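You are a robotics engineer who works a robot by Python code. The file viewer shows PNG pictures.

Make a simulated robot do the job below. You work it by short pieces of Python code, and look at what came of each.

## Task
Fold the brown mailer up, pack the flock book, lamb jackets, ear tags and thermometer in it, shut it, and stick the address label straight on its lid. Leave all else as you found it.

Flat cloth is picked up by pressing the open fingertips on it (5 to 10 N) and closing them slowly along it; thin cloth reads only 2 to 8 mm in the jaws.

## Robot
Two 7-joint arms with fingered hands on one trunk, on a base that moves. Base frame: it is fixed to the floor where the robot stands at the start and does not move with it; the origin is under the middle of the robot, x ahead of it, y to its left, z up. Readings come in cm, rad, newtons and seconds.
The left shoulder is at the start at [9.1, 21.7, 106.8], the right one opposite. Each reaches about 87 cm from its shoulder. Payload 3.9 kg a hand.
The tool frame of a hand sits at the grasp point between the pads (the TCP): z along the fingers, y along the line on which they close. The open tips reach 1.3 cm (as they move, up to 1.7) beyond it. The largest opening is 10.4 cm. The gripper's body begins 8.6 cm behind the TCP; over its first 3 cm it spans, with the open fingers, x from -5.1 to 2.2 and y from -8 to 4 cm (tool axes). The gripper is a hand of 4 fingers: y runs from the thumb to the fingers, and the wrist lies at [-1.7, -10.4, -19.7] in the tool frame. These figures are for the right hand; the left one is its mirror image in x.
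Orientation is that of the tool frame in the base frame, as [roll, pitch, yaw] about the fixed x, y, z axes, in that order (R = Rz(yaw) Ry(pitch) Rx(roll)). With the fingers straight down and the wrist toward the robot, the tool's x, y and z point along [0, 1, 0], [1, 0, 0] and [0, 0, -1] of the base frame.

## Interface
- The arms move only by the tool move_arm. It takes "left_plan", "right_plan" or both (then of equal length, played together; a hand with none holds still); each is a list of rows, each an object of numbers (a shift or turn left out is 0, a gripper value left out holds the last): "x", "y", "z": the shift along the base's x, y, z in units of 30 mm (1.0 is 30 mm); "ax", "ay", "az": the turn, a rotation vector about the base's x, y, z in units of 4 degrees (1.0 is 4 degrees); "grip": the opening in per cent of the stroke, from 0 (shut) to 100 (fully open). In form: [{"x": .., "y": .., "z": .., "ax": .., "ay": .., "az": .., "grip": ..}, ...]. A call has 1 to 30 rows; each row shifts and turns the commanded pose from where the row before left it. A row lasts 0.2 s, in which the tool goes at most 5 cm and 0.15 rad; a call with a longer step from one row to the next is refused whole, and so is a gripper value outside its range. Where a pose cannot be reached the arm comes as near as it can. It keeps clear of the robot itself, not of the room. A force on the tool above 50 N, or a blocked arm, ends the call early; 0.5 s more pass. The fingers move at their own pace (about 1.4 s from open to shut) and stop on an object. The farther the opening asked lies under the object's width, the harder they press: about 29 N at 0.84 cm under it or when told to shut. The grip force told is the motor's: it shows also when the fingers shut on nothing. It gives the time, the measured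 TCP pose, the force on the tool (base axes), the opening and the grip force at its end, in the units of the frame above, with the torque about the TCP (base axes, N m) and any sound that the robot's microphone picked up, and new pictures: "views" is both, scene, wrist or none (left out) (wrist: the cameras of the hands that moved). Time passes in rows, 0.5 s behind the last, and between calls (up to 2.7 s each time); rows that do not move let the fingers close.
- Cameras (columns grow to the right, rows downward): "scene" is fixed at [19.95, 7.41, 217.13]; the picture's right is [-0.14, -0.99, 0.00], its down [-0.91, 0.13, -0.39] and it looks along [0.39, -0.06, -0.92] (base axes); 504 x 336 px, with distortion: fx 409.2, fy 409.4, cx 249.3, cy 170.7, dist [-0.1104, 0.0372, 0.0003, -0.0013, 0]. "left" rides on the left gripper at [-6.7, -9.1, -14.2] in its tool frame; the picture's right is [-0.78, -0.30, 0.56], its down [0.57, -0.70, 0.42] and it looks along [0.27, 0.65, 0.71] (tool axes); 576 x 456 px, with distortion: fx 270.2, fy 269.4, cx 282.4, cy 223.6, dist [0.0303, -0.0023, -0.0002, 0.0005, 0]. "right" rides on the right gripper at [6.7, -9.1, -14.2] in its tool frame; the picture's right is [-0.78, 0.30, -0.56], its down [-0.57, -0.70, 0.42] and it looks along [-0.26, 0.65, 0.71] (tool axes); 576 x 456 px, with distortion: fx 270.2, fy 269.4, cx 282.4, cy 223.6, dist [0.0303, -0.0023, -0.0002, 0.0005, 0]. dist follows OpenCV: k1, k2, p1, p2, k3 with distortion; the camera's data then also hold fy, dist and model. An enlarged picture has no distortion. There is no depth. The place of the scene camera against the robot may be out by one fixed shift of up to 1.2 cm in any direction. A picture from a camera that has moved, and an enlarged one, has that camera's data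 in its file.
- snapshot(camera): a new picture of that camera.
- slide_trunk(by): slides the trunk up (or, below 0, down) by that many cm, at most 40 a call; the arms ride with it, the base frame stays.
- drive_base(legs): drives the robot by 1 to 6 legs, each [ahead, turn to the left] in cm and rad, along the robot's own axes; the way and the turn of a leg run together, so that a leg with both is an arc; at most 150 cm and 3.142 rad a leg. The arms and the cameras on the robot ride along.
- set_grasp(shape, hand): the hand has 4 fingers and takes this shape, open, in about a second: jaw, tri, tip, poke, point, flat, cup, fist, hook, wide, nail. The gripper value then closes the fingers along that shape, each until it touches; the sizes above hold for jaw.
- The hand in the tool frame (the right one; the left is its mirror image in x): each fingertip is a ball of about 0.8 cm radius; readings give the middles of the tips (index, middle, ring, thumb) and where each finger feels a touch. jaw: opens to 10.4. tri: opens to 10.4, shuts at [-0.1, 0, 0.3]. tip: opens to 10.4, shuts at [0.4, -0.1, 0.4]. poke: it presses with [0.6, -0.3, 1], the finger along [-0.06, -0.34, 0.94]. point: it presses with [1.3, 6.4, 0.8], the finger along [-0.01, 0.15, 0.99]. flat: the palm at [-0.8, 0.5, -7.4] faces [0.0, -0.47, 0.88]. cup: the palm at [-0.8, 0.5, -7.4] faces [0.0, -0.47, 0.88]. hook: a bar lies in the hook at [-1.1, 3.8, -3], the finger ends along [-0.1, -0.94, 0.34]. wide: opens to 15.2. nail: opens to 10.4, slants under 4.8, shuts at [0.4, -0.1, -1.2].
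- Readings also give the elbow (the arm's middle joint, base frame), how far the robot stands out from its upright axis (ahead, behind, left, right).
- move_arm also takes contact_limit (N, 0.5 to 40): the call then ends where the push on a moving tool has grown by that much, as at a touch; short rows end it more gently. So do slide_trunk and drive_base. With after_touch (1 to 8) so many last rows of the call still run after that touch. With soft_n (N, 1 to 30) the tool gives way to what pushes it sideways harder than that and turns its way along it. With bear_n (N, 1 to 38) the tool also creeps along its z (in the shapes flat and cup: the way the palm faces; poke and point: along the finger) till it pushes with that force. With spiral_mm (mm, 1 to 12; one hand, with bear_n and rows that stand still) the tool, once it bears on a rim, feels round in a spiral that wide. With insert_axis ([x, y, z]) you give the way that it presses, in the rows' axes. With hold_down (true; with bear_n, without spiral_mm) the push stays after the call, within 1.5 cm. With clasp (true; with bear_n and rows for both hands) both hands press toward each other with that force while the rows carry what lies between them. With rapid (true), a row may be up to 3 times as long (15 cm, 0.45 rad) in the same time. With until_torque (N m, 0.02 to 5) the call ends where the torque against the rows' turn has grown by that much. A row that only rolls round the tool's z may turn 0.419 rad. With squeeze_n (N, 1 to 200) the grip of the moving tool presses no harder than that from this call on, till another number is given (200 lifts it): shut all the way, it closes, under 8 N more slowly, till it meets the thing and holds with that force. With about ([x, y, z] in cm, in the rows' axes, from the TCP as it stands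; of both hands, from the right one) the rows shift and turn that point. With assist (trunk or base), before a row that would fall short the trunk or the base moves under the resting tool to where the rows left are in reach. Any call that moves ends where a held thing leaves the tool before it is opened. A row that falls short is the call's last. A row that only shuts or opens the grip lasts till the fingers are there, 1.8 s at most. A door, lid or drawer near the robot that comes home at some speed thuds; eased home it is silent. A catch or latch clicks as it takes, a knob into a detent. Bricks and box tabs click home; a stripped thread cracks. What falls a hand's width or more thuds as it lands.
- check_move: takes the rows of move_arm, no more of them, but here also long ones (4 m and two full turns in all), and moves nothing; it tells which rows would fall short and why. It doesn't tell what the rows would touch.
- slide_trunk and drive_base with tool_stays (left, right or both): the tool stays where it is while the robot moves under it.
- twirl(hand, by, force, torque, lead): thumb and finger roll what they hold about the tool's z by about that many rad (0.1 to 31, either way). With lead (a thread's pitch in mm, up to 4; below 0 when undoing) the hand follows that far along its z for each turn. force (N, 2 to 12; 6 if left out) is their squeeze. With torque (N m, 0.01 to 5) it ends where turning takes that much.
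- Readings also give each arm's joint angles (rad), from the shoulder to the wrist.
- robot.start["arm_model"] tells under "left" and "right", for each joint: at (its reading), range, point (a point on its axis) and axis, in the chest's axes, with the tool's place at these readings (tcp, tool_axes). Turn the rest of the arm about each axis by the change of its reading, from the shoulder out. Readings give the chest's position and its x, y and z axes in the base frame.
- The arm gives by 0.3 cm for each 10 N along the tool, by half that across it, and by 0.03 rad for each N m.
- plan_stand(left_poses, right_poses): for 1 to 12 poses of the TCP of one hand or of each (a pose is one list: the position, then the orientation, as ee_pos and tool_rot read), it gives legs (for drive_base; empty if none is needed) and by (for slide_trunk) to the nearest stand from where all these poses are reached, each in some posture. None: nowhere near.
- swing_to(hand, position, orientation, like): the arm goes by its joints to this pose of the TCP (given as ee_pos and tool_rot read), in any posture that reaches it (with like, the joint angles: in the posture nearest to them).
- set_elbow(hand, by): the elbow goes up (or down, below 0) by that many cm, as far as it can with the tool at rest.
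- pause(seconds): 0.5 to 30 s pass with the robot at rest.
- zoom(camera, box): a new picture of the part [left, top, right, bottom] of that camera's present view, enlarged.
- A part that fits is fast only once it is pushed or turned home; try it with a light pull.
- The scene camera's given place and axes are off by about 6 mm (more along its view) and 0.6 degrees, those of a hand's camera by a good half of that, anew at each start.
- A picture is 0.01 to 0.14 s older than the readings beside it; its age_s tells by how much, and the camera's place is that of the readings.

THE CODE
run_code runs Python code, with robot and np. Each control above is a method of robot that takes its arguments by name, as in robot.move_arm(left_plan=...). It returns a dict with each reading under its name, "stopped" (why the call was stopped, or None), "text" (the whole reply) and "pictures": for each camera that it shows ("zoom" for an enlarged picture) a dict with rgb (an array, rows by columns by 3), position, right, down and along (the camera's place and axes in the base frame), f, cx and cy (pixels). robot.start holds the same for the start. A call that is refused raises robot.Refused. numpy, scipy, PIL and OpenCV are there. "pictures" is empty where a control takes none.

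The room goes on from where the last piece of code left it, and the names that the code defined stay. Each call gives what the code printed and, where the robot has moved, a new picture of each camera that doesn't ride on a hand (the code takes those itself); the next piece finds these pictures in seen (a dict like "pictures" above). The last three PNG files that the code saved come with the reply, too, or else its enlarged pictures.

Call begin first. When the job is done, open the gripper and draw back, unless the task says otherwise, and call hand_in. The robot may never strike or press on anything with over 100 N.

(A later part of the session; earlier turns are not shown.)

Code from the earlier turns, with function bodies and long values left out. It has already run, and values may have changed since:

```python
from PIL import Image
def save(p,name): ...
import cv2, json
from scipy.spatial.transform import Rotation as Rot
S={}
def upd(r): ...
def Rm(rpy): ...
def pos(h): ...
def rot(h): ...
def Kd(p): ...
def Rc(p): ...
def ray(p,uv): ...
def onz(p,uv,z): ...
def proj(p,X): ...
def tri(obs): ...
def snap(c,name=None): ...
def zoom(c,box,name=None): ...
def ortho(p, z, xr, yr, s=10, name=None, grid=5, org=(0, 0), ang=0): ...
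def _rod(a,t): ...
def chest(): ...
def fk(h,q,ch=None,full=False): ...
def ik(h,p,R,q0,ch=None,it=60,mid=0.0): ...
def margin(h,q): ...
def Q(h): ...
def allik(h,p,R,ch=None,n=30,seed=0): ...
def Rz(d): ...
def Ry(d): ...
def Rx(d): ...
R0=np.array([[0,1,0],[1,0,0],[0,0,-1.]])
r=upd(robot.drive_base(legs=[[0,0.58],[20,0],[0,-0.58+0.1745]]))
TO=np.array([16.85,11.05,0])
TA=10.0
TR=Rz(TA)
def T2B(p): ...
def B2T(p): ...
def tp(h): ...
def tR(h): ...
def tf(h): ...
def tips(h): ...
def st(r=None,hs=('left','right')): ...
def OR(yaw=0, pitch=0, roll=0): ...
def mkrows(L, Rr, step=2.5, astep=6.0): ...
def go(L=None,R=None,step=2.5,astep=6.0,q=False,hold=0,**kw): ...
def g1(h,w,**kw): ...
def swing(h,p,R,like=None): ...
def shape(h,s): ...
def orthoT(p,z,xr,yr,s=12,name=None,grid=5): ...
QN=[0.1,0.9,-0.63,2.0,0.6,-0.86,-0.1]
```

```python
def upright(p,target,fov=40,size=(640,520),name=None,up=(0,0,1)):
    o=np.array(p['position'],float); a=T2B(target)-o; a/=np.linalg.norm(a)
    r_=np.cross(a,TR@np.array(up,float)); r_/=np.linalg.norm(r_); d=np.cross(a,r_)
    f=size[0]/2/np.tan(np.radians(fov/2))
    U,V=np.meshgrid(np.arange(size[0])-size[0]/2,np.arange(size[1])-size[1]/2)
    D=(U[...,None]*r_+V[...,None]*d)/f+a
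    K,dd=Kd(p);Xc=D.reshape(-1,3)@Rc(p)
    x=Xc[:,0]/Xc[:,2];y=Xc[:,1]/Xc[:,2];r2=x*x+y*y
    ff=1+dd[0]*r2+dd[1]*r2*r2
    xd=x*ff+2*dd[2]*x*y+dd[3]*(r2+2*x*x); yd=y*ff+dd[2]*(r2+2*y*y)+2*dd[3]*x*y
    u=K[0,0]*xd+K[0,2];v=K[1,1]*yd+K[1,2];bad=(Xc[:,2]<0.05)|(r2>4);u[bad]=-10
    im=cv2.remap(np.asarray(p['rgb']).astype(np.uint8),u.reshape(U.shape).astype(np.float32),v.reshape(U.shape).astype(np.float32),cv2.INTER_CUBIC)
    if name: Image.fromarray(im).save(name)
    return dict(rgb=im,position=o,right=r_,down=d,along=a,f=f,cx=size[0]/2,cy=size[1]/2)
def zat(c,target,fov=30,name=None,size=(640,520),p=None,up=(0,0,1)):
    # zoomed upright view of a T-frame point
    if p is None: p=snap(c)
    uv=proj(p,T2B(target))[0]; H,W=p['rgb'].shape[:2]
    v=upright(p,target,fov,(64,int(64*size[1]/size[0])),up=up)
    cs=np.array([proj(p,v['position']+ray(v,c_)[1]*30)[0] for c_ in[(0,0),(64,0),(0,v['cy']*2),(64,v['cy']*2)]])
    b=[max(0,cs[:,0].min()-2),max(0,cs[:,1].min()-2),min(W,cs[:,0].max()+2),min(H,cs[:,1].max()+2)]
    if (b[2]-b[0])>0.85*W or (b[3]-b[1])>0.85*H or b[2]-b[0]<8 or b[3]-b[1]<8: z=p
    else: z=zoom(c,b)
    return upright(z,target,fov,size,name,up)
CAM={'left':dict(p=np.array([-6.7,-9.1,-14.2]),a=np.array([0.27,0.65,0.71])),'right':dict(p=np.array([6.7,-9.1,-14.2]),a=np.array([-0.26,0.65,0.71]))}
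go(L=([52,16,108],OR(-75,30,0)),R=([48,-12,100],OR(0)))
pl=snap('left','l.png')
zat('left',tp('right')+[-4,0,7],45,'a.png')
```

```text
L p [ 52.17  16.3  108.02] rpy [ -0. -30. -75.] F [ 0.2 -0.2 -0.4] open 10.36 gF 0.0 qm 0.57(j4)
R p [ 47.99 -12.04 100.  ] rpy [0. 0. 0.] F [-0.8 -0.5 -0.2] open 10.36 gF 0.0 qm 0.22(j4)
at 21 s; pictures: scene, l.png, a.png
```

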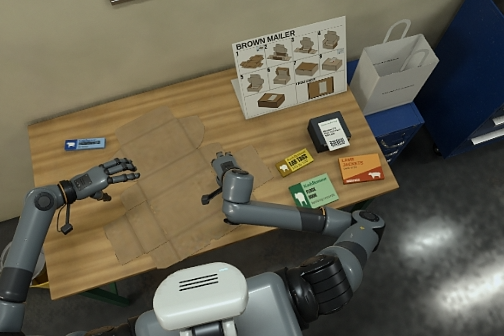

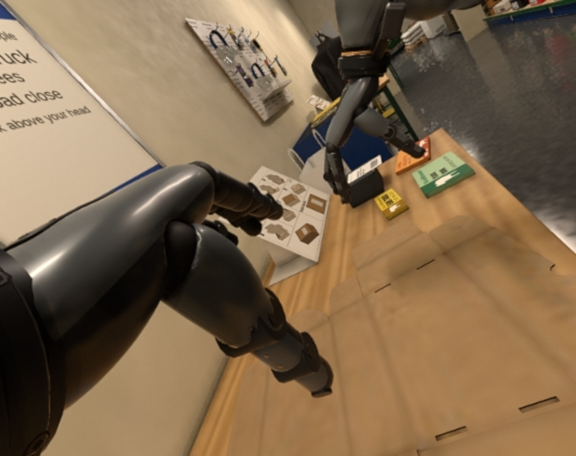

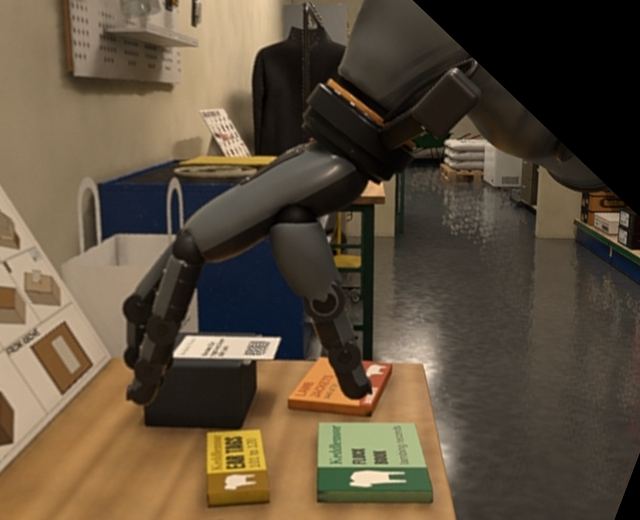

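```python
def planeview(p,org,ex,ey,xr,yr,s=12,grid=5,name=None):
    # org,ex(right),ey(up) in T frame
    xs=np.arange(xr[0],xr[1],1/s);ys=np.arange(yr[1],yr[0],-1/s);X,Y=np.meshgrid(xs,ys)
    P=T2B(org)+X.reshape(-1,1)*(TR@np.array(ex,float))+Y.reshape(-1,1)*(TR@np.array(ey,float))
    K,d=Kd(p); Xc=(P-np.array(p['position']))@Rc(p)
    x=Xc[:,0]/Xc[:,2];y=Xc[:,1]/Xc[:,2];r2=x*x+y*y;f=1+d[0]*r2+d[1]*r2*r2
    xd=x*f+2*d[2]*x*y+d[3]*(r2+2*x*x); yd=y*f+d[2]*(r2+2*y*y)+2*d[3]*x*y
    u=K[0,0]*xd+K[0,2];v=K[1,1]*yd+K[1,2];bad=(Xc[:,2]<0.5)|(r2>4);u[bad]=-10
    im=np.ascontiguousarray(cv2.remap(np.asarray(p['rgb']).astype(np.uint8),u.reshape(X.shape).astype(np.float32),v.reshape(X.shape).astype(np.float32),cv2.INTER_CUBIC))
    im=(255*(im/255.)**0.7).astype(np.uint8)
    for gx in np.arange(np.ceil(xr[0]/grid)*grid,xr[1],grid):
        c_=int(round((gx-xr[0])*s));cv2.putText(im,'%g'%gx,(c_-6,10),cv2.FONT_HERSHEY_SIMPLEX,0.35,(255,255,0),1)
        for gy in np.arange(np.ceil(yr[0]/grid)*grid,yr[1],grid):
            r_=int(round((yr[1]-gy)*s));cv2.drawMarker(im,(c_,r_),(0,255,255),cv2.MARKER_CROSS,5,1)
            cv2.putText(im,'%g'%gy,(0,r_+4),cv2.FONT_HERSHEY_SIMPLEX,0.35,(255,255,0),1)
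    if name: Image.fromarray(im).save(name)
    return im
def grip(h,g,n=1,**kw):
    return upd(robot.move_arm(**{h+'_plan':[{'grip':float(g)}]*n},**kw))
go(R=([50,-8,96],OR(0)),q=True)
ims=[]
for sh,g in[('jaw',100),('jaw',40),('jaw',0),('poke',None),('point',None),('nail',40),('nail',0),('flat',None),('tip',0),('wide',100),('hook',100),('fist',None)]:
    if S['right_shape']!=sh: shape('right',sh)
    if g is not None: grip('right',g)
    v=zat('left',tp('right')+[0,0,6],42,size=(800,800))
    im=planeview(v,tp('right')+[0,1,0],[-1,0,0],[0,0,1],(-12,12),(-4,17),13)
    cv2.putText(im,'%s %s'%(sh,g),(30,30),cv2.FONT_HERSHEY_SIMPLEX,0.6,(255,255,255),2); ims.append(im)
    print(sh,g,S['right_opening'],S['right_fingertips'])
Image.fromarray(np.vstack([np.hstack(ims[i:i+3]) for i in(0,3)])).save('a.png')
Image.fromarray(np.vstack([np.hstack(ims[i:i+3]) for i in(6,9)])).save('b.png')
```

```text
jaw 100 10.36 [[1.19, 5.95, 0.35], [-1.18, 5.99, 0.44], [-3.58, 5.97, 0.07], [0.07, -5.95, 0.13]]
jaw 40 4.0 [[0.89, 2.71, 0.37], [-1.13, 2.89, 0.4], [-3.27, 2.87, 0.16], [0.02, -2.56, 0.12]]
jaw 0 0.0 [[0.65, 0.47, 0.53], [-1.1, 0.46, 0.41], [-2.98, 0.43, 0.11], [0.01, -0.7, 0.28]]
poke None 0.0 [[0.81, 1.27, 0.65], [-1.11, -0.4, -4.43], [-3.07, -0.7, -4.91], [2.67, 2.41, -1.28]]
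point None 0.0 [[1.32, 6.51, -0.16], [-1.05, -0.78, -5.03], [-2.96, -1.02, -5.93], [1.96, 3.26, -2.68]]
nail 40 4.18 [[1.03, 2.83, -1.21], [-1.12, -0.28, -4.6], [-3.03, -0.66, -5.37], [-0.02, -3.0, -1.35]]
nail 0 0.0 [[0.76, 0.43, -1.13], [-1.12, -0.28, -4.6], [-3.03, -0.66, -5.37], [0.01, -0.77, -1.23]]
flat None 9.56 [[1.58, 9.18, -2.19], [-1.12, 10.26, -1.51], [-3.84, 8.91, -1.55], [4.36, 5.42, -4.5]]
tip 0 0.0 [[0.72, 0.3, 0.44], [-1.15, -0.27, -4.61], [-3.01, -0.67, -5.35], [0.09, -0.93, 0.42]]
wide 100 15.18 [[1.48, 8.29, -1.52], [-1.13, 8.38, -1.32], [-3.68, 8.32, -1.63], [-0.03, -8.44, -1.42]]
hook 100 3.97 [[0.98, 3.34, -1.59], [-1.08, 3.74, -0.9], [-3.27, 3.21, -1.5], [5.01, 4.7, -4.16]]
fist None 0.0 [[0.82, -0.63, -5.18], [-1.09, -0.77, -5.24], [-2.94, -0.95, -5.73], [2.34, 2.01, -1.96]]
at 45 s; pictures: scene, a.png, b.png
```

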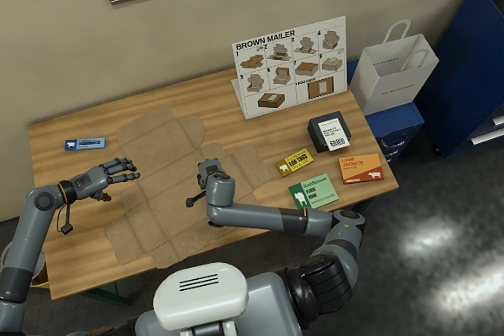

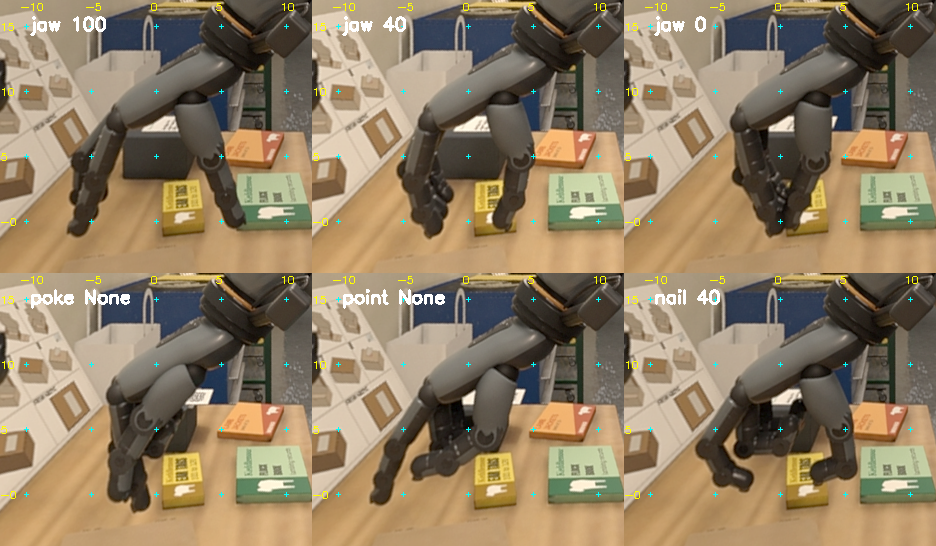

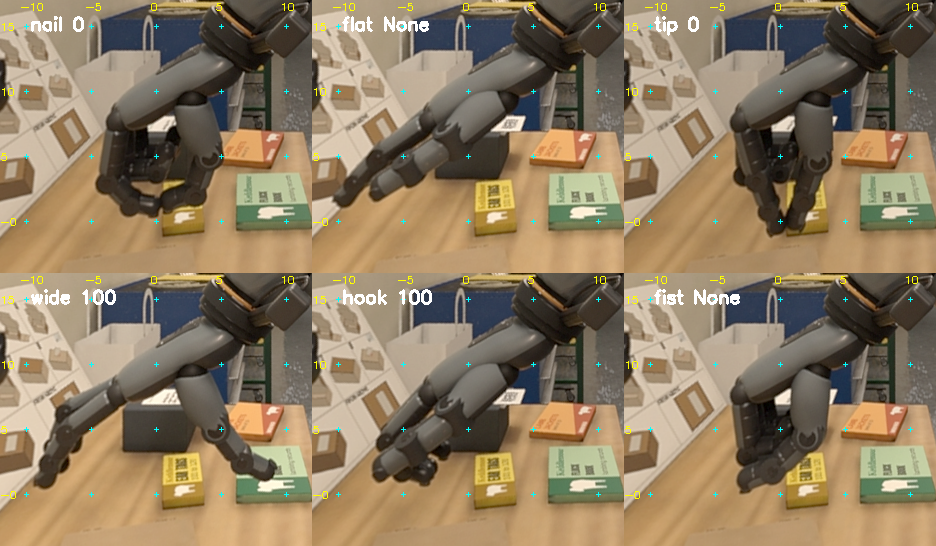

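```python
shape('right','poke')
go(L=([48,22,102],OR(-45)),R=([42,-28,88],OR(30)))
print(tips('right'))
v=zat('right',[44,-25,80.4],70,'a.png')
pl=snap('left');orthoT(pl,80.6,(30,95),(-30,40),13,'o.png')
```

```text
L p [ 47.8   21.85 102.14] rpy [ -0.   0. -45.] F [ 0.2 -0.1  0.6] open 10.36 gF 0.0 qm 0.21(j4)
R p [ 41.88 -28.26  87.91] rpy [ 0.  0. 30.] F [ 0.7  0.3 -0.3] open 0.0 gF 0.3 qm 0.38(j4)
[[ 40.78 -28.3   88.01]
 [ 42.19 -29.38  92.39]
 [ 42.87 -31.25  93.3 ]
 [ 40.87 -26.92  91.49]]
at 50 s; pictures: scene, a.png, o.png
```

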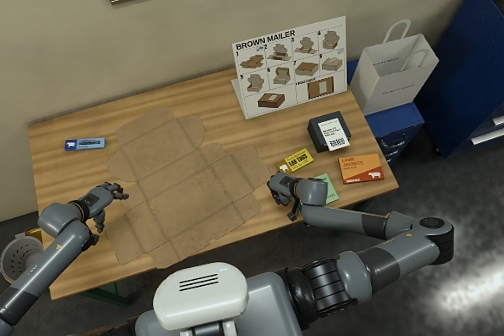

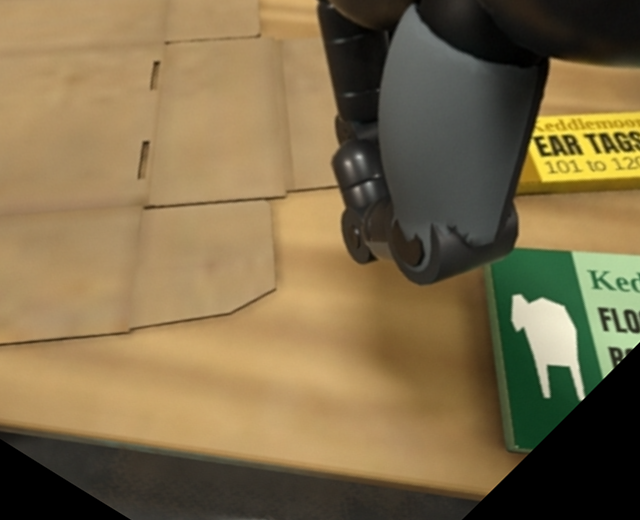

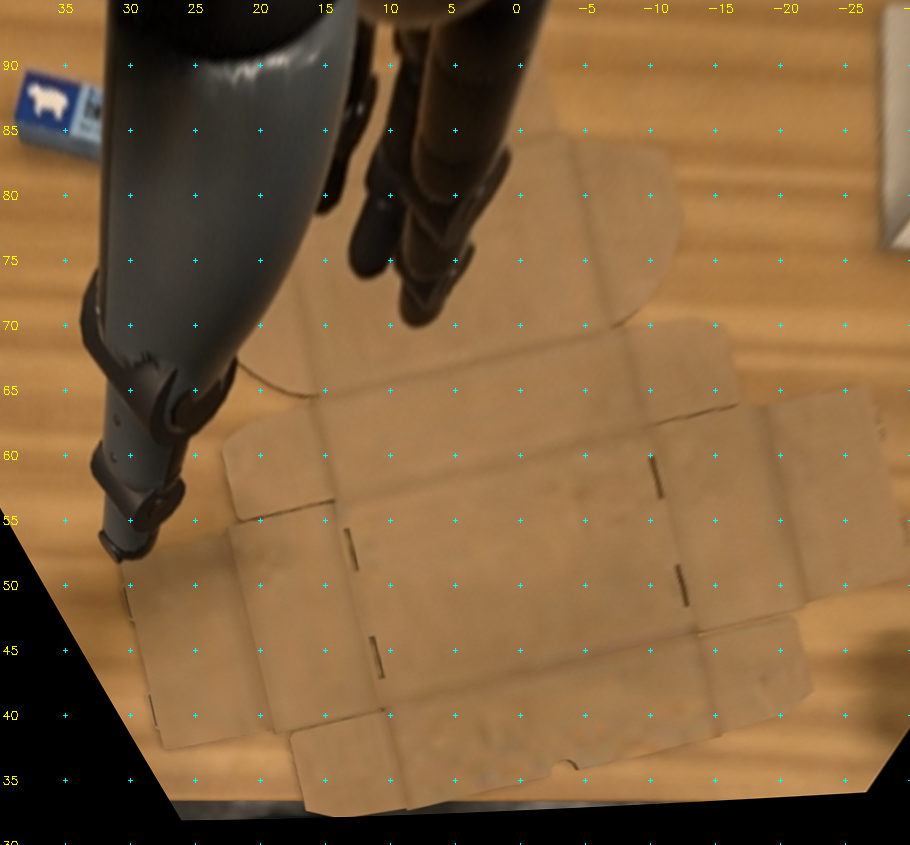

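```python
print(S['right_fingertips'])
go(R=([41,-26,84],OR(30)),q=True)
r=go(R=([41,-26,79.5],None),step=0.25,contact_limit=2.0)
print(r['text']); print(tips('right'))
r=upd(robot.pause(seconds=0.5)); st(r,('right',));print(tips('right')[0])
go(R=[([41,-26,84],None),([43,-10,84],None),([43,-10,82.5],None)],q=True)
r=go(R=([43,-10,79.5],None),step=0.25,contact_limit=2.0)
r=upd(robot.pause(seconds=0.5)); st(r,('right',));print(tips('right')[0])
go(R=([43,-10,85],None),q=True)
```

```text
[[0.51, -0.98, -0.09], [-1.1, -0.29, -4.48], [-3.06, -0.63, -5.4], [1.68, -0.23, -3.57]]
STOPPED: stopped in row 15 (right hand): the force on the tool changed by as much as was asked; the commanded pose now lies on the row's line, as far along as the tool got
  | right_touch: [[1.01, -0.75, 0.77], -, -, -]
  | stopped in row 15 (right hand): the force on the tool changed by as much as was asked; the commanded pose now lies on the row's line, as far along as the tool got
R p [ 41.04 -25.99  80.76] rpy [-0. -0. 30.] F [0.3 0.4 1.1] open 0.0 gF 0.0 qm 0.56(j4)
time: 54.1
left_ee_pos: [60.13, 40.87, 102.15]
left_tool_rot: [-3.139, 0.001, 0.962]
left_contact_force: [-1.1, 0.6, 0.7]
left_wrist_torque: [0.0, -0.01, -0.04]
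left_opening: 10.36
left_gripper_force: 0.0
left_shape: jaw
left_fingertips: [[-1.24, 5.96, 0.33], [1.11, 6.04, 0.41], [3.54, 5.96, 0.02], [0.01, -5.97, 0.03]]
left_joint angles: [0.314, 1.491, -0.642, 2.302, 1.199, -0.724, 0.15]
left_elbow: [21.51, 63.31, 128.99]
right_ee_pos: [61.78, -7.42, 80.76]
right_tool_rot: [3.138, 0.004, 2.27]
right_contact_force: [0.2, 0.4, 1.1]
right_wrist_torque: [0.0, 0.01, -0.01]
right_opening: 0.0
right_gripper_force: 0.0
right_shape: poke
right_fingertips: [[0.51, -0.98, -0.09], [-1.1, -0.29, -4.48], [-3.06, -0.63, -5.4], [1.72, -0.32, -3.47]]
right_touch: [[1.01, -0.75, 0.77], -, -, -]
right_joint angles: [-0.047, 1.196, -0.892, 1.953, 0.243, -0.387, 0.684]
right_elbow: [32.76, -35.27, 118.99]
right joints allow a turn about the tool's z of: [2.793, -0.349]
trunk travel left (down, up): [-77.1, 16.9]
robot x, y, heading: [16.82, 11.11, 0.177]
stands out: [56.0, 24.4, 57.4, 56.0]
chest position: [16.84, 11.11, 131.75]
chest axes: [[0.9849, 0.1733, 0.0], [-0.1733, 0.9849, 0.0], [0.0, 0.0, 1.0]]
stopped in row 15 (right hand): the force on the tool changed by as much as was asked; the commanded pose now lies on the row's line, as far along as the tool got
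[[ 39.94 -26.04  80.84]
 [ 41.32 -27.08  85.24]
 [ 42.   -28.95  86.17]
 [ 39.88 -24.66  84.22]]
  | left_mean force: [-0.1, 0.04, -0.34]
  | right_mean force: [-0.03, -0.05, 0.93]
  | right_touch: [[1.0, -0.85, 0.71], -, -, -]
R p [ 41.05 -25.98  80.76] rpy [-0. -0. 30.] F [-0.5  0.8  0.4] open 0.0 gF 0.1 qm 0.56(j4)
[ 39.95 -26.03  80.84]
STOPPED: stopped in row 8 (right hand): the force on the tool changed by as much as was asked; the commanded pose now lies on the row's line, as far along as the tool got
  | right_touch: [[1.1, -0.42, 0.84], -, -, -]
  | stopped in row 8 (right hand): the force on the tool changed by as much as was asked; the commanded pose now lies on the row's line, as far along as the tool got
R p [43.02 -9.99 81.25] rpy [-0. -0. 30.] F [-2.2 -2.1  5.3] open 0.0 gF 0.0 qm 0.59(j4)
  | left_mean force: [0.04, -0.26, -0.02]
  | right_mean force: [-2.66, -2.56, 7.3]
  | right_touch: [[1.08, -0.11, 1.11], -, -, -]
R p [42.88 -9.87 81.27] rpy [-0. -0. 30.] F [-2.3 -2.8  8.2] open 0.0 gF 0.1 qm 0.59(j4)
[42.21 -9.51 81.07]
at 61 s; pictures: scene
```

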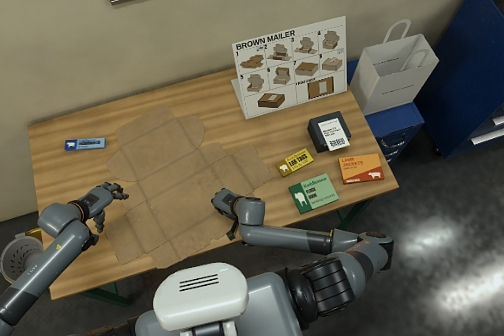

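```python
shape('right','jaw')
go(L=([52,20,100],OR(-60)),R=([56,-20,100],OR(75)),q=True)
BX=dict(c=np.array([51.6,0.0]),a=13.3)
def orthoB(p,z,xr,yr,s=14,name=None,grid=5): return ortho(p,z,xr,yr,s,name,grid,org=T2B([*BX['c'],0])[:2],ang=np.radians(TA+BX['a']))
pl=snap('left');pr=snap('right')
orthoB(pl,80.2,(-20,25),(-33,33),16,'a.png');orthoB(pr,80.2,(-20,25),(-33,33),16,'b.png')
```

```text
at 64 s; pictures: scene, a.png, b.png
```

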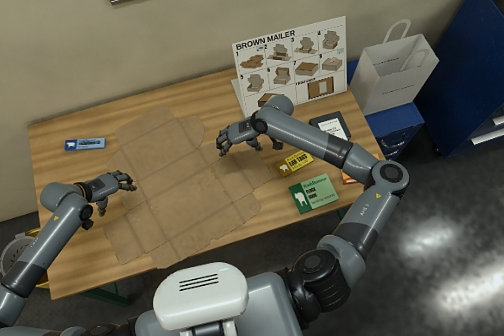

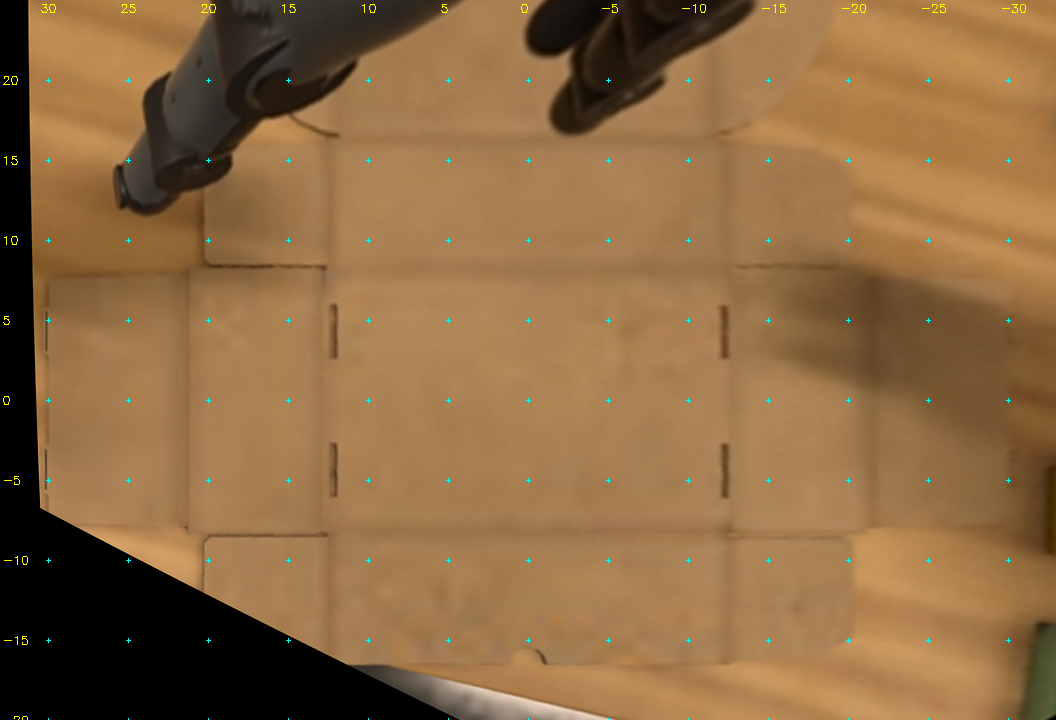

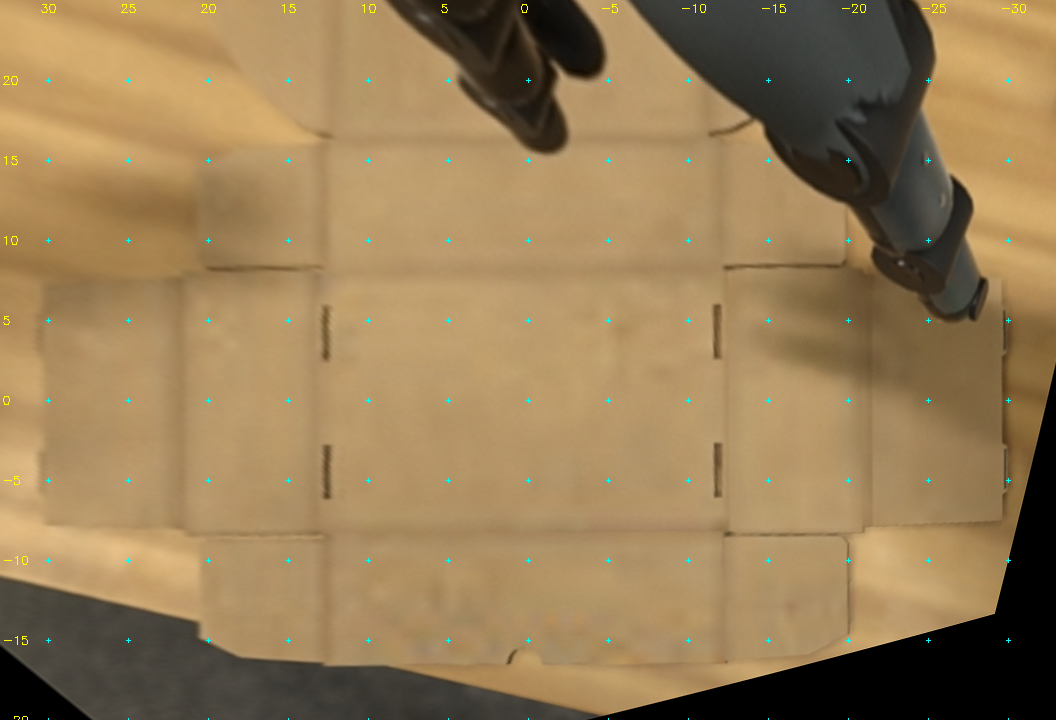

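```python
BX=dict(c=np.array([51.55,0.15]),a=13.3)
def bp(u,v,z,B=None):
    B=B or BX
    return np.array([*B['c'],0])+Rz(B['a'])@np.array([u,v,0.])+[0,0,z]
go(L=(bp(2,9,86),OR(-45+13.3),20),R=(bp(2,-9,86),OR(45+13.3),20),q=True)
go(L=(bp(2,9,82.2),None,20),R=(bp(2,-9,82.2),None,20),hold=3)
r=go(L=(bp(2,9,81.6),),R=(bp(2,-9,81.6),),hold=8,bear_n=6)
print(tips('left'),tips('right'))
```

```text
| left_mean force: [0.29, -0.05, -0.12]
  | right_mean force: [-0.14, 0.19, -0.19]
L p [51.4   9.39 82.15] rpy [  0.   0. -32.] F [-0.7  0.  -0.5] open 2.09 gF 0.1 qm 0.78(j4)
R p [55.67 -8.25 82.09] rpy [ 0.  0. 58.] F [ 0.   0.8 -0.8] open 2.09 gF 0.1 qm 0.97(j4)
  | left_mean force: [-0.38, 0.54, 6.33]
  | left_touch: [-, -, -, [-0.4, -2.31, 1.33]]
  | right_mean force: [-0.2, -0.58, 5.97]
  | right_touch: [-, -, -, [0.4, -2.39, 1.23]]
L p [51.45  9.37 81.61] rpy [  0.   0. -32.] F [0.3 1.  5.9] open 1.95 gF 0.1 qm 0.80(j4)
R p [55.42 -7.98 81.57] rpy [ 0.  0. 58.] F [-0.  -0.7  7. ] open 2.16 gF 0.0 qm 0.99(j4)
[[52.39  7.87 81.22]
 [53.5   9.35 81.17]
 [54.66 10.99 81.65]
 [49.88 10.34 81.32]] [[55.66 -5.99 81.16]
 [57.32 -7.03 81.17]
 [58.98 -8.09 81.43]
 [54.47 -9.55 81.29]]
at 70 s; pictures: scene
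```

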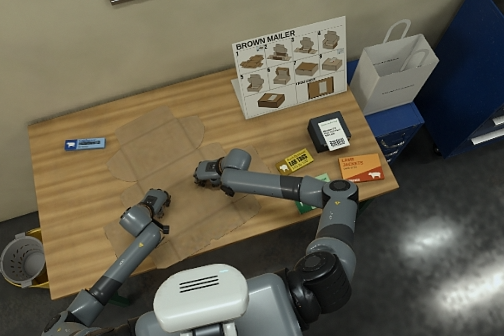

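```python
def drag(B0,B1,n=4,force=6,step=0.6,hs=('left','right')):
    W={}
    for h in hs:
        p=tp(h);R=tR(h);loc=Rz(-B0['a'])@(p-np.array([*B0['c'],0]));W[h]=[]
        for s in np.linspace(0,1,n+1)[1:]:
            B=dict(c=B0['c']+(B1['c']-B0['c'])*s,a=B0['a']+(B1['a']-B0['a'])*s)
            W[h].append((bp(*loc,B=B),Rz(B['a']-B0['a'])@R))
    return go(L=W.get('left'),R=W.get('right'),step=step,astep=1.5,bear_n=force)
B1=dict(c=np.array([47.0,4.0]),a=0.0)
drag(BX,B1)
BX=B1
go(L=[(tp('left')+[0,0,5],),([48,25,98],OR(-60))],R=[(tp('right')+[0,0,5],),([48,-17,98],OR(60))],q=True)
pl=snap('left');pr=snap('right')
orthoB(pr,80.2,(-20,25),(-33,33),14,'b.png')
```

```text
| left_touch: [-, -, -, [-0.39, -2.17, 1.37]]
  | right_touch: [[1.31, 2.0, 1.33], -, -, [0.2, -2.4, 1.27]]
L p [49.09 12.78 81.57] rpy [  0.  -0. -45.] F [ 0.9 -2.7  5.8] open 2.24 gF 0.2 qm 0.71(j4)
R p [49.14 -5.05 81.66] rpy [ 0. -0. 45.] F [ 1.3 -1.2  7.2] open 2.02 gF 0.1 qm 0.77(j4)
at 76 s; pictures: scene, b.png
```

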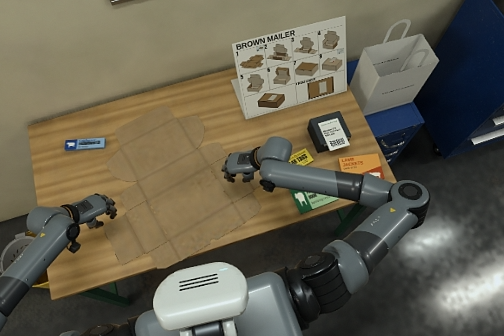

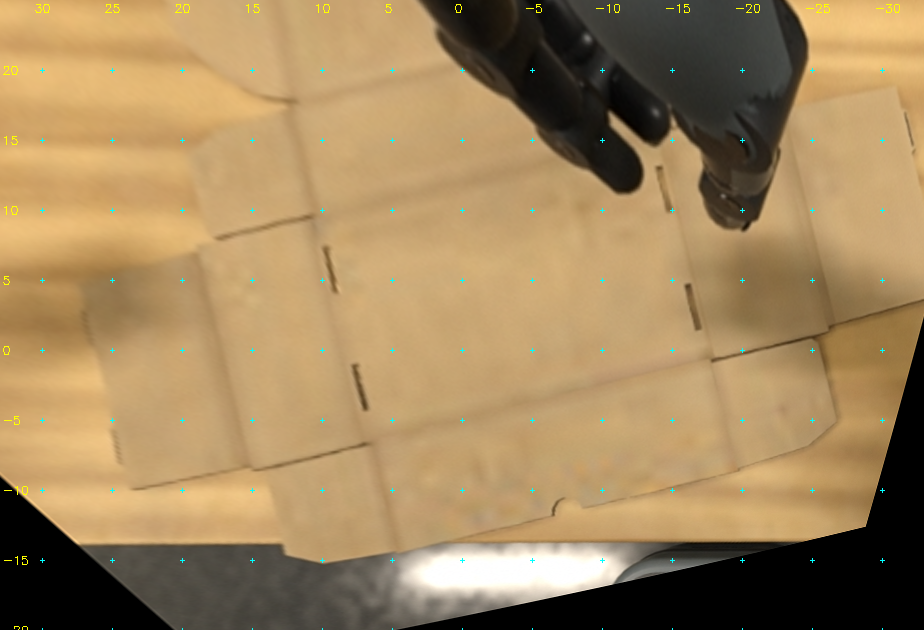

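```python
BX=dict(c=np.array([51.55,0.15]),a=13.3)
shape('left','flat');shape('right','flat')
r=upd(robot.pause(seconds=0.8)); print(S['left_fingertips'],S['right_fingertips'])
def at(h,i,p,R,g=None):
    t=np.array(S[h+'_fingertips'][i]) if isinstance(i,int) else np.array(i,float)
    return (np.array(p,float)-R@t,R,g)
RL=OR(-30+13.3,0);RR=OR(30+13.3,0)
go(L=at('left',1,bp(5,9,85),RL),R=at('right',1,bp(5,-9,85),RR),q=True)
go(L=at('left',1,bp(5,9,81.6),RL),R=at('right',1,bp(5,-9,81.6),RR),hold=3)
r=go(L=at('left',1,bp(5,9,81.1),RL),R=at('right',1,bp(5,-9,81.1),RR),hold=8,bear_n=5)
print(tips('left'),tips('right'))
```

```text
[[-1.7, 9.44, -2.45], [1.07, 10.52, -1.89], [3.91, 9.68, -2.36], [-4.07, 5.65, -4.72]] [[1.66, 9.45, -2.24], [-1.19, 10.48, -1.93], [-3.9, 9.72, -2.44], [4.24, 5.66, -4.71]]
  | left_mean force: [-0.18, 0.0, 0.06]
  | right_mean force: [0.19, 0.25, -0.13]
L p [44.01 12.22 79.74] rpy [ -0.  -0. -17.] F [-0.5 -1.2  1.1] open 9.61 gF 0.1 qm 0.66(j4)
R p [ 49.99 -13.82  79.61] rpy [-0.  0. 43.] F [0.3 0.4 0.3] open 0.0 gF 0.0 qm 0.79(j4)
  | left_mean force: [0.17, 0.33, 2.85]
  | left_touch: [-, [1.12, 10.77, -1.56], -, -]
  | right_mean force: [0.28, 0.43, 2.7]
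  | right_touch: [-, [-1.09, 10.71, -1.53], -, -]
L p [43.71 12.1  78.72] rpy [  0.  -1. -16.] F [1.  0.5 4.7] open 9.61 gF 0.0 qm 0.70(j4)
R p [ 49.74 -13.98  78.49] rpy [-0. -1. 43.] F [1.  1.3 4.4] open 0.0 gF 0.0 qm 0.83(j4)
[[52.23  7.81 81.35]
 [54.23 10.08 81.  ]
 [54.05 13.12 81.26]
 [47.89  6.63 83.54]] [[ 55.55  -6.21  81.02]
 [ 58.31  -7.46  80.82]
 [ 59.46 -10.24  81.15]
 [ 50.9   -7.23  83.26]]
at 84 s; pictures: scene
```

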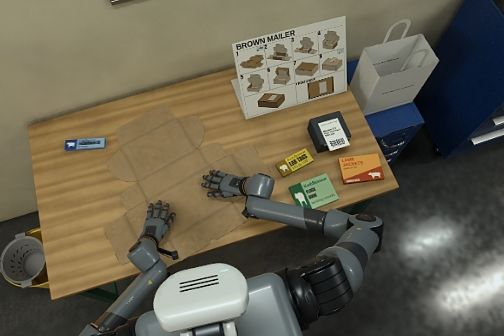

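```python
def drag(B0,B1,n=4,step=0.6,hs=('left','right'),**kw):
    W={}
    for h in hs:
        p=tp(h);R=tR(h);loc=Rz(-B0['a'])@(p-np.array([*B0['c'],0]));W[h]=[]
        for s in np.linspace(0,1,n+1)[1:]:
            B=dict(c=B0['c']+(B1['c']-B0['c'])*s,a=B0['a']+(B1['a']-B0['a'])*s)
            W[h].append((bp(*loc,B=B),Rz(B['a']-B0['a'])@R))
    return go(L=W.get('left'),R=W.get('right'),step=step,astep=1.5,**kw)
drag(BX,B1,hold=2)
```

```text
| left_mean force: [0.76, -1.24, 5.85]
  | left_touch: [-, [1.08, 10.64, -1.38], -, -]
  | right_mean force: [2.53, -0.29, 5.49]
  | right_touch: [-, [-1.08, 10.5, -1.38], -, -]
L p [42.11 17.36 78.68] rpy [  0.  -1. -30.] F [ 1.7 -1.7  5.8] open 9.61 gF 0.1 qm 0.63(j4)
R p [41.95 -9.47 78.7 ] rpy [ 0. -2. 29.] F [ 2.  -1.6  5.4] open 0.0 gF 0.0 qm 0.67(j4)
at 88 s; pictures: scene
```

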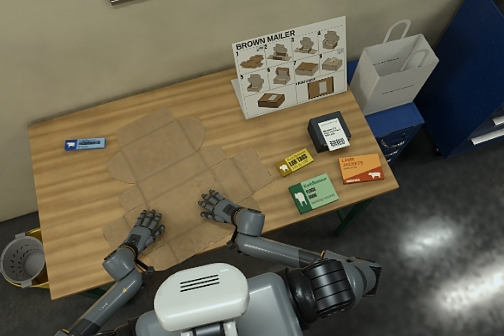

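```python
go(L=[(tp('left')+[0,0,5],),([42,27,96],OR(-60))],R=[(tp('right')+[0,0,5],),([42,-20,96],OR(60))],q=True)
pl=snap('left');pr=snap('right')
orthoT(pr,80.2,(25,70),(-33,38),13,'b.png');orthoT(pl,80.2,(25,70),(-33,38),13,'a.png')
```

```text
at 90 s; pictures: scene, b.png, a.png
```

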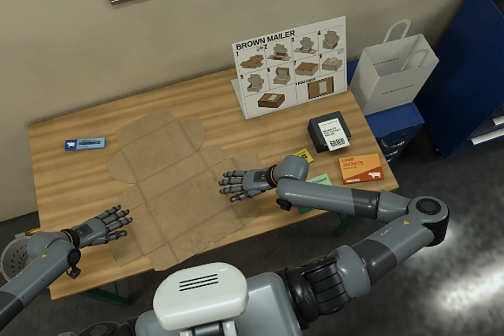

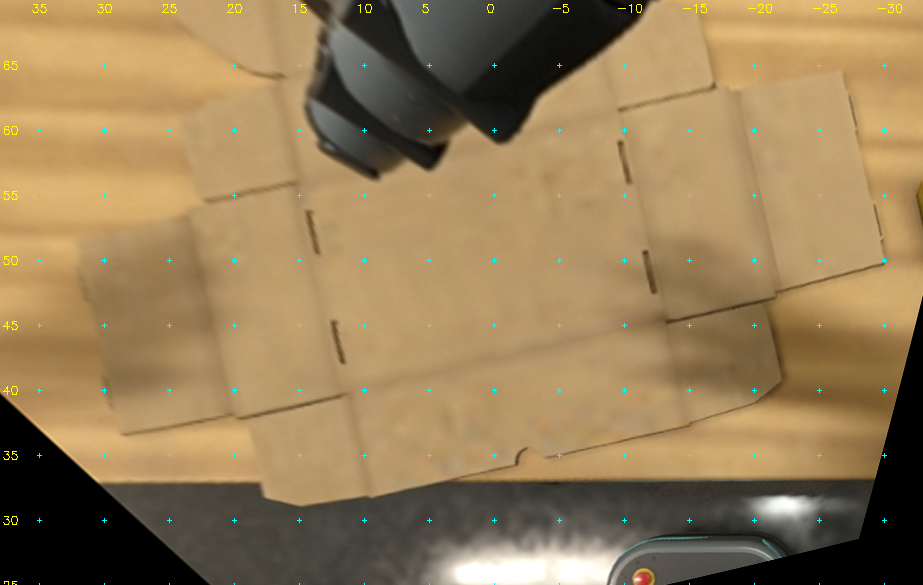

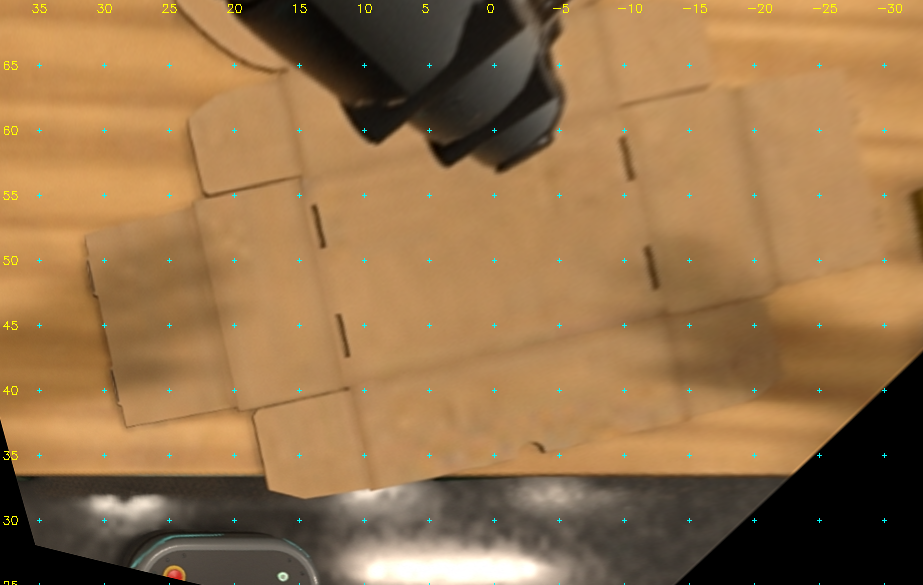

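```python
from scipy import ndimage as ndi
from scipy.optimize import minimize
ZT=80.0;ZB=80.2
def fitpose(ps,B0,slots=((1,1),(1,-1),(-1,1),(-1,-1)),rng=1.5,ra=4):
    out=[]
    for p in ps:
        s=10;im=ortho(p,ZB,(-14,14),(-19,19),s,None,0,org=T2B([*B0['c'],0])[:2],ang=np.radians(TA+B0['a'])).astype(float).mean(2)
        d=np.clip((ndi.grey_closing(im,size=(11,11))-im)/(ndi.grey_closing(im,size=(11,11))+5),0,0.5); d=ndi.gaussian_filter(d,1.2)
        P=np.array([[su*u,sv*12.2] for su,sv in slots for u in np.linspace(2.75,5.95,14)])
        def f(x):
            Qq=P@Rz(x[2])[:2,:2].T+x[:2]
            return -ndi.map_coordinates(d,[(14-Qq[:,0])*s,(19-Qq[:,1])*s],order=1).mean()
        g=[(f(np.array([a,b,c])),a,b,c) for a in np.arange(-rng,rng+.01,.3) for b in np.arange(-rng,rng+.01,.2) for c in np.arange(-ra,ra+.01,1)]
        x=minimize(f,min(g)[1:],method='Nelder-Mead',options=dict(xatol=.01,fatol=1e-5,initial_simplex=np.array(min(g)[1:])+np.r_[np.zeros((1,3)),np.diag([.15,.1,.5])]))
        c=B0['c']+Rz(B0['a'])[:2,:2]@x.x[:2]; out.append([*c,B0['a']+x.x[2]]); print('fit',np.array(out[-1]),'score %.2f'%-x.fun)
    m=np.mean(out,0); return dict(c=m[:2],a=m[2])
BX=fitpose([pl,pr],dict(c=np.array([50.9,0.8]),a=13.0)); print(BX)
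ANG=dict(F=0,B=0,FL=0,FR=0,BL=0,BR=0,SL=0,SR=0,IL=0,IR=0,LID=0,WL=0,WR=0,TK=0)
def H4(R,t):
    M=np.eye(4);M[:3,:3]=R;M[:3,3]=t;return M
def hinge(pt,axis,deg):
    R=Rot.from_rotvec(np.array(axis,float)*deg,degrees=True).as_matrix();pt=np.array(pt,float);return H4(R,pt-R@pt)
def frames(A,B=None):
    B=B or BX
    M={'floor':H4(Rz(B['a']),[*B['c'],80.1])@B.get('M',np.eye(4))}
    M['F']=M['floor']@hinge([-8.1,0,0],[0,1,0],A['F']);M['B']=M['floor']@hinge([8.1,0,0],[0,-1,0],A['B'])
    M['LID']=M['B']@hinge([16.4,0,0],[0,-1,0],A['LID']);M['TK']=M['LID']@hinge([32.5,0,0],[0,-1,0],A['TK'])
    for n,s in(('L',1),('R',-1)):
        M['F'+n]=M['F']@hinge([0,12.4*s,0],[s,0,0],A['F'+n]);M['B'+n]=M['B']@hinge([0,12.4*s,0],[s,0,0],A['B'+n])
        M['S'+n]=M['floor']@hinge([0,12.7*s,0],[s,0,0],A['S'+n])
        M['M'+n]=M['S'+n]@hinge([0,21.1*s,0],[s,0,0],A['I'+n]/2);M['I'+n]=M['M'+n]@hinge([0,21.7*s,0],[s,0,0],A['I'+n]/2)
        M['W'+n]=M['LID']@hinge([0,11.8*s,0],[s,0,0],A['W'+n])
    return M
POLY={'floor':[(-8.1,-12.7),(8.1,-12.7),(8.1,12.7),(-8.1,12.7)],'F':[(-8.1,-12.4),(-16.45,-12.4),(-16.45,12.4),(-8.1,12.4)],'B':[(8.1,-12.4),(16.4,-12.4),(16.4,12.4),(8.1,12.4)],
 'LID':[(16.4,-11.8),(32.5,-11.8),(32.5,11.8),(16.4,11.8)],'TK':[(32.5,-11.3),(39,-11.3),(40.3,-10),(40.3,10),(39,11.3),(32.5,11.3)]}
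for n,s in(('L',1),('R',-1)):
    for w,su in(('F',-1),('B',1)): POLY[w+n]=[(su*u,s*v) for u,v in[(8.45,12.4),(8.45,20.2),(14.8,20.2),(16.0,17.8),(16.25,12.4)]]
    POLY['S'+n]=[(u,s*v) for u,v in[(-8.25,12.7),(8.25,12.7),(8.25,21.1),(-8.25,21.1)]]
    POLY['I'+n]=[(u,s*v) for u,v in[(-7.85,21.7),(7.85,21.7),(7.65,29.9),(-7.65,29.9)]]
    POLY['W'+n]=[(u,s*v) for u,v in[(16.7,11.8),(17.1,13.5),(18.5,15.7),(20.6,17.6),(23.4,19.2),(29.2,19.2),(31.9,11.8)]]
def pp(n,u,v,w=0,A=None,B=None): return (frames(A or ANG,B)[n]@[u,v,w,1])[:3]
def wire(p,A=None,B=None,name=None,only=None,col=(0,255,0)):
    M=frames(A or ANG,B);im=np.ascontiguousarray(np.asarray(p['rgb']).astype(np.uint8)).copy()
    for n,P in POLY.items():
        if only and n not in only: continue
        X=np.array([T2B((M[n]@[u,v,0,1])[:3]) for u,v in P+P[:1]])
        for a,b in zip(X[:-1],X[1:]):
            L=np.linspace(a,b,max(2,int(np.linalg.norm(a-b)/0.5)));ok=((L-p['position'])@np.array(p['along']))>2
            if ok.any():
                for uv in proj(p,L[ok]):
                    if abs(uv).max()<3000: cv2.circle(im,(int(round(uv[0])),int(round(uv[1]))),1,col,-1)
    if name: Image.fromarray(im).save(name)
    return im
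shape('left','jaw');grip('left',0);shape('right','nail');grip('right',44)
r=upd(robot.pause(seconds=0.8));print(S['right_fingertips'],S['right_opening'])
a=BX['a']
go(L=(bp(0,14,90),OR(-90+a-15,25)),R=(bp(-14.5,-7,84),OR(a)))
pl=snap('left','l.png');zat('left',tp('right')+[0,0,1],24,'a.png')
pr=snap('right');wire(pr,name='r.png')
```

```text
fit [51.04  0.68 12.46] score 0.37
fit [50.63  1.05 13.  ] score 0.29
{'c': array([50.84,  0.86]), 'a': np.float64(12.728605454776613)}
[[0.94, 3.04, -1.22], [-1.1, -0.37, -4.57], [-3.0, -0.69, -5.39], [0.06, -3.07, -1.34]] 4.56
L p [47.57 14.45 89.94] rpy [  0. -25. -92.] F [ 0.3  2.  -0.7] open 0.0 gF 28.7 qm 0.49(j5)
R p [38.33 -9.19 83.95] rpy [-0.  0. 12.] F [-0.9 -0.1 -0.7] open 4.56 gF 0.1 qm 0.45(j4)
at 101 s; pictures: scene, l.png, a.png, r.png
```

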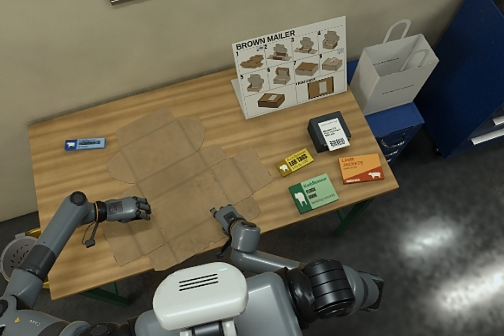

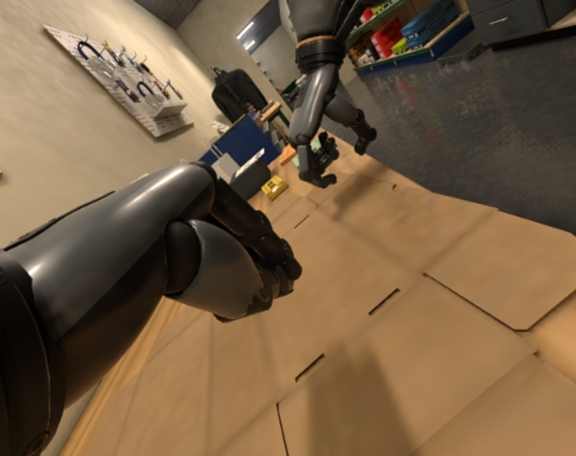

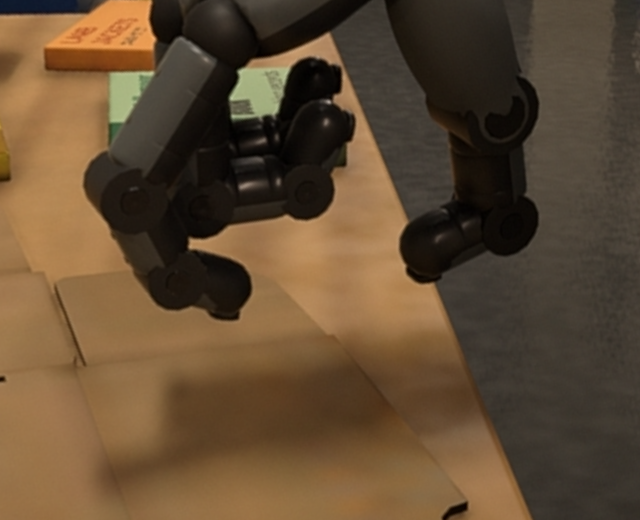

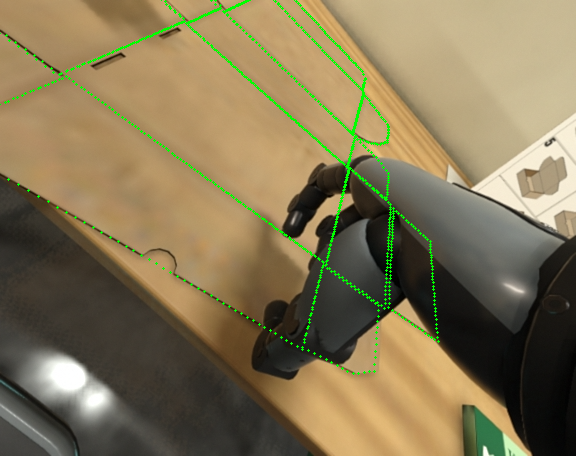

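```python
def mf(h,t=0.5):
    r=upd(robot.pause(seconds=t)); return TR.T@np.array(S[h+'_mean force'])
def press(h,F=6,d=(0,0,-1),maxd=3.0,k=22.0,lim=2.0):
    d=np.array(d,float);d/=np.linalg.norm(d)
    rows=mkrows(*(([(tp(h)+d*maxd,)],None) if h=='left' else (None,[(tp(h)+d*maxd,)])),step=0.2)
    r=upd(robot.move_arm(**{h+'_plan':rows[h][:30]},contact_limit=lim))
    for i in range(5):
        f=-mf(h)@d
        if abs(f-F)<max(0.7,0.2*F):break
        g1(h,(tp(h)+d*np.clip((F-f)/k,-0.4,0.4),),q=True)
    print(h,'press',tp(h),'F',(TR.T@np.array(S[h+'_mean force'])).round(1),S.get(h+'_touch'))
go(L=(bp(2,6,83),OR(-90+a-10,15)),q=True)
press('left',7)
RR=OR(a,-6)
go(R=at('right',3,bp(-17.9,-7,82),RR),q=True)
press('right',2)
print(tips('right'),S['right_fingertips'])
zat('left',tips('right')[3],14,'a.png');zat('right',tips('right')[3],30,'b.png')
```

```text
left press [51.43  7.23 81.5 ] F [-1.5  1.1  7. ] [None, [1.08, 10.64, -1.38], None, None]
right press [37.73 -9.23 80.14] F [-0.5 -0.2  2. ] [[1.31, 2.6, -0.39], None, None, None]
[[ 40.48  -7.55  80.94]
 [ 38.08 -10.27  84.73]
 [ 38.26 -12.17  85.58]
 [ 34.87  -9.8   81.8 ]] [[1.04, 2.95, -1.12], [-1.1, -0.37, -4.57], [-3.0, -0.69, -5.39], [0.06, -3.07, -1.34]]
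at 110 s; pictures: scene, a.png, b.png
```

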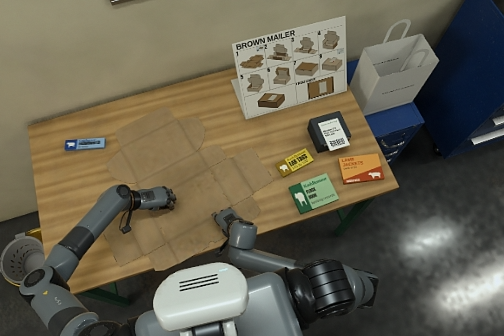

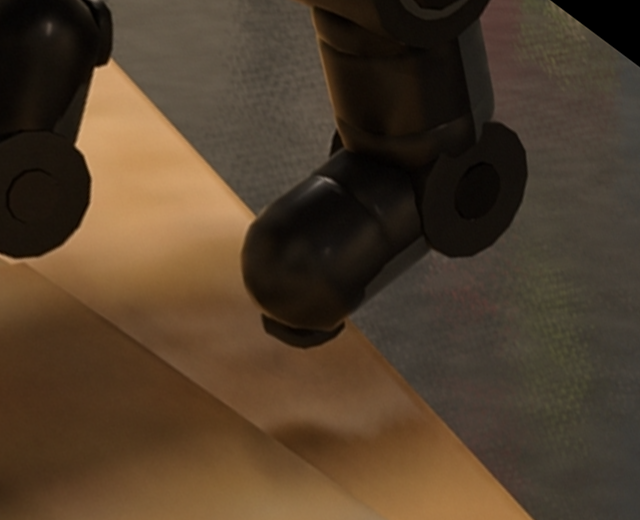

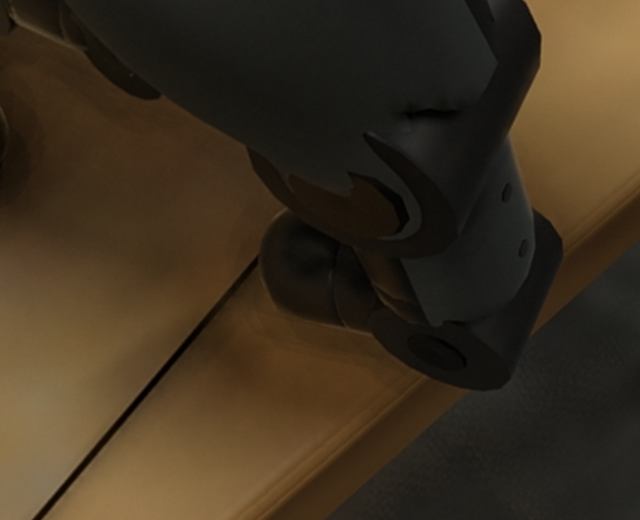

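```python
def upd(r):
    for k in list(S):
        if 'touch' in k or 'mean' in k: del S[k]
    for k,v in r.items():
        if k not in('pictures','text'): S[k]=v
    return r
RR=OR(a,6)
go(R=[(tp('right')+[0,0,1],),at('right',3,bp(-17.8,-7,82),RR)],q=True)
press('right',2)
print(tips('right'),S['right_fingertips'])
U=Rz(a)@[1,0,0];V=Rz(a)@[0,1,0];Z=np.array([0,0,1.])
def tob(p,B=None):
    B=B or BX; return (np.array(p)-np.array([*B['c'],0]))@Rz(B['a'])
for i in range(4):
    go(R=(tp('right')+U*0.35,),q=True,hold=3)
    print(tob(tips('right')[3]),(Rz(-a)@TR.T@S['right_mean force']),S.get('right_touch'))
zat('left',tips('right')[3],14,'a.png');zat('right',tips('right')[3],30,'b.png')
```

```text
right press [38.14 -9.27 79.83] F [-0.2 -1.3  2.4] [None, None, None, [0.33, -3.39, -0.56]]
[[ 40.71  -7.61  81.28]
 [ 37.59 -10.54  84.34]
 [ 37.63 -12.48  85.12]
 [ 34.98  -9.92  80.83]] [[1.04, 3.01, -1.16], [-1.1, -0.37, -4.57], [-3.0, -0.69, -5.39], [0.09, -3.11, -1.32]]
[-17.6   -7.07  81.03] [-1.27 -0.52  3.84] [None, None, None, [0.26, -3.41, -0.3]]
[-17.14  -6.98  80.89] [-1.47 -0.33  1.63] [None, None, None, [0.05, -3.26, -0.35]]
[-16.96  -7.05  80.83] [-1.2  -0.41  2.58] [None, None, None, [0.1, -3.16, -0.46]]
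[-16.7   -6.97  80.87] [-1.61  0.13  2.27] [None, None, None, [0.1, -3.14, -0.45]]
at 120 s; pictures: scene, a.png, b.png
```

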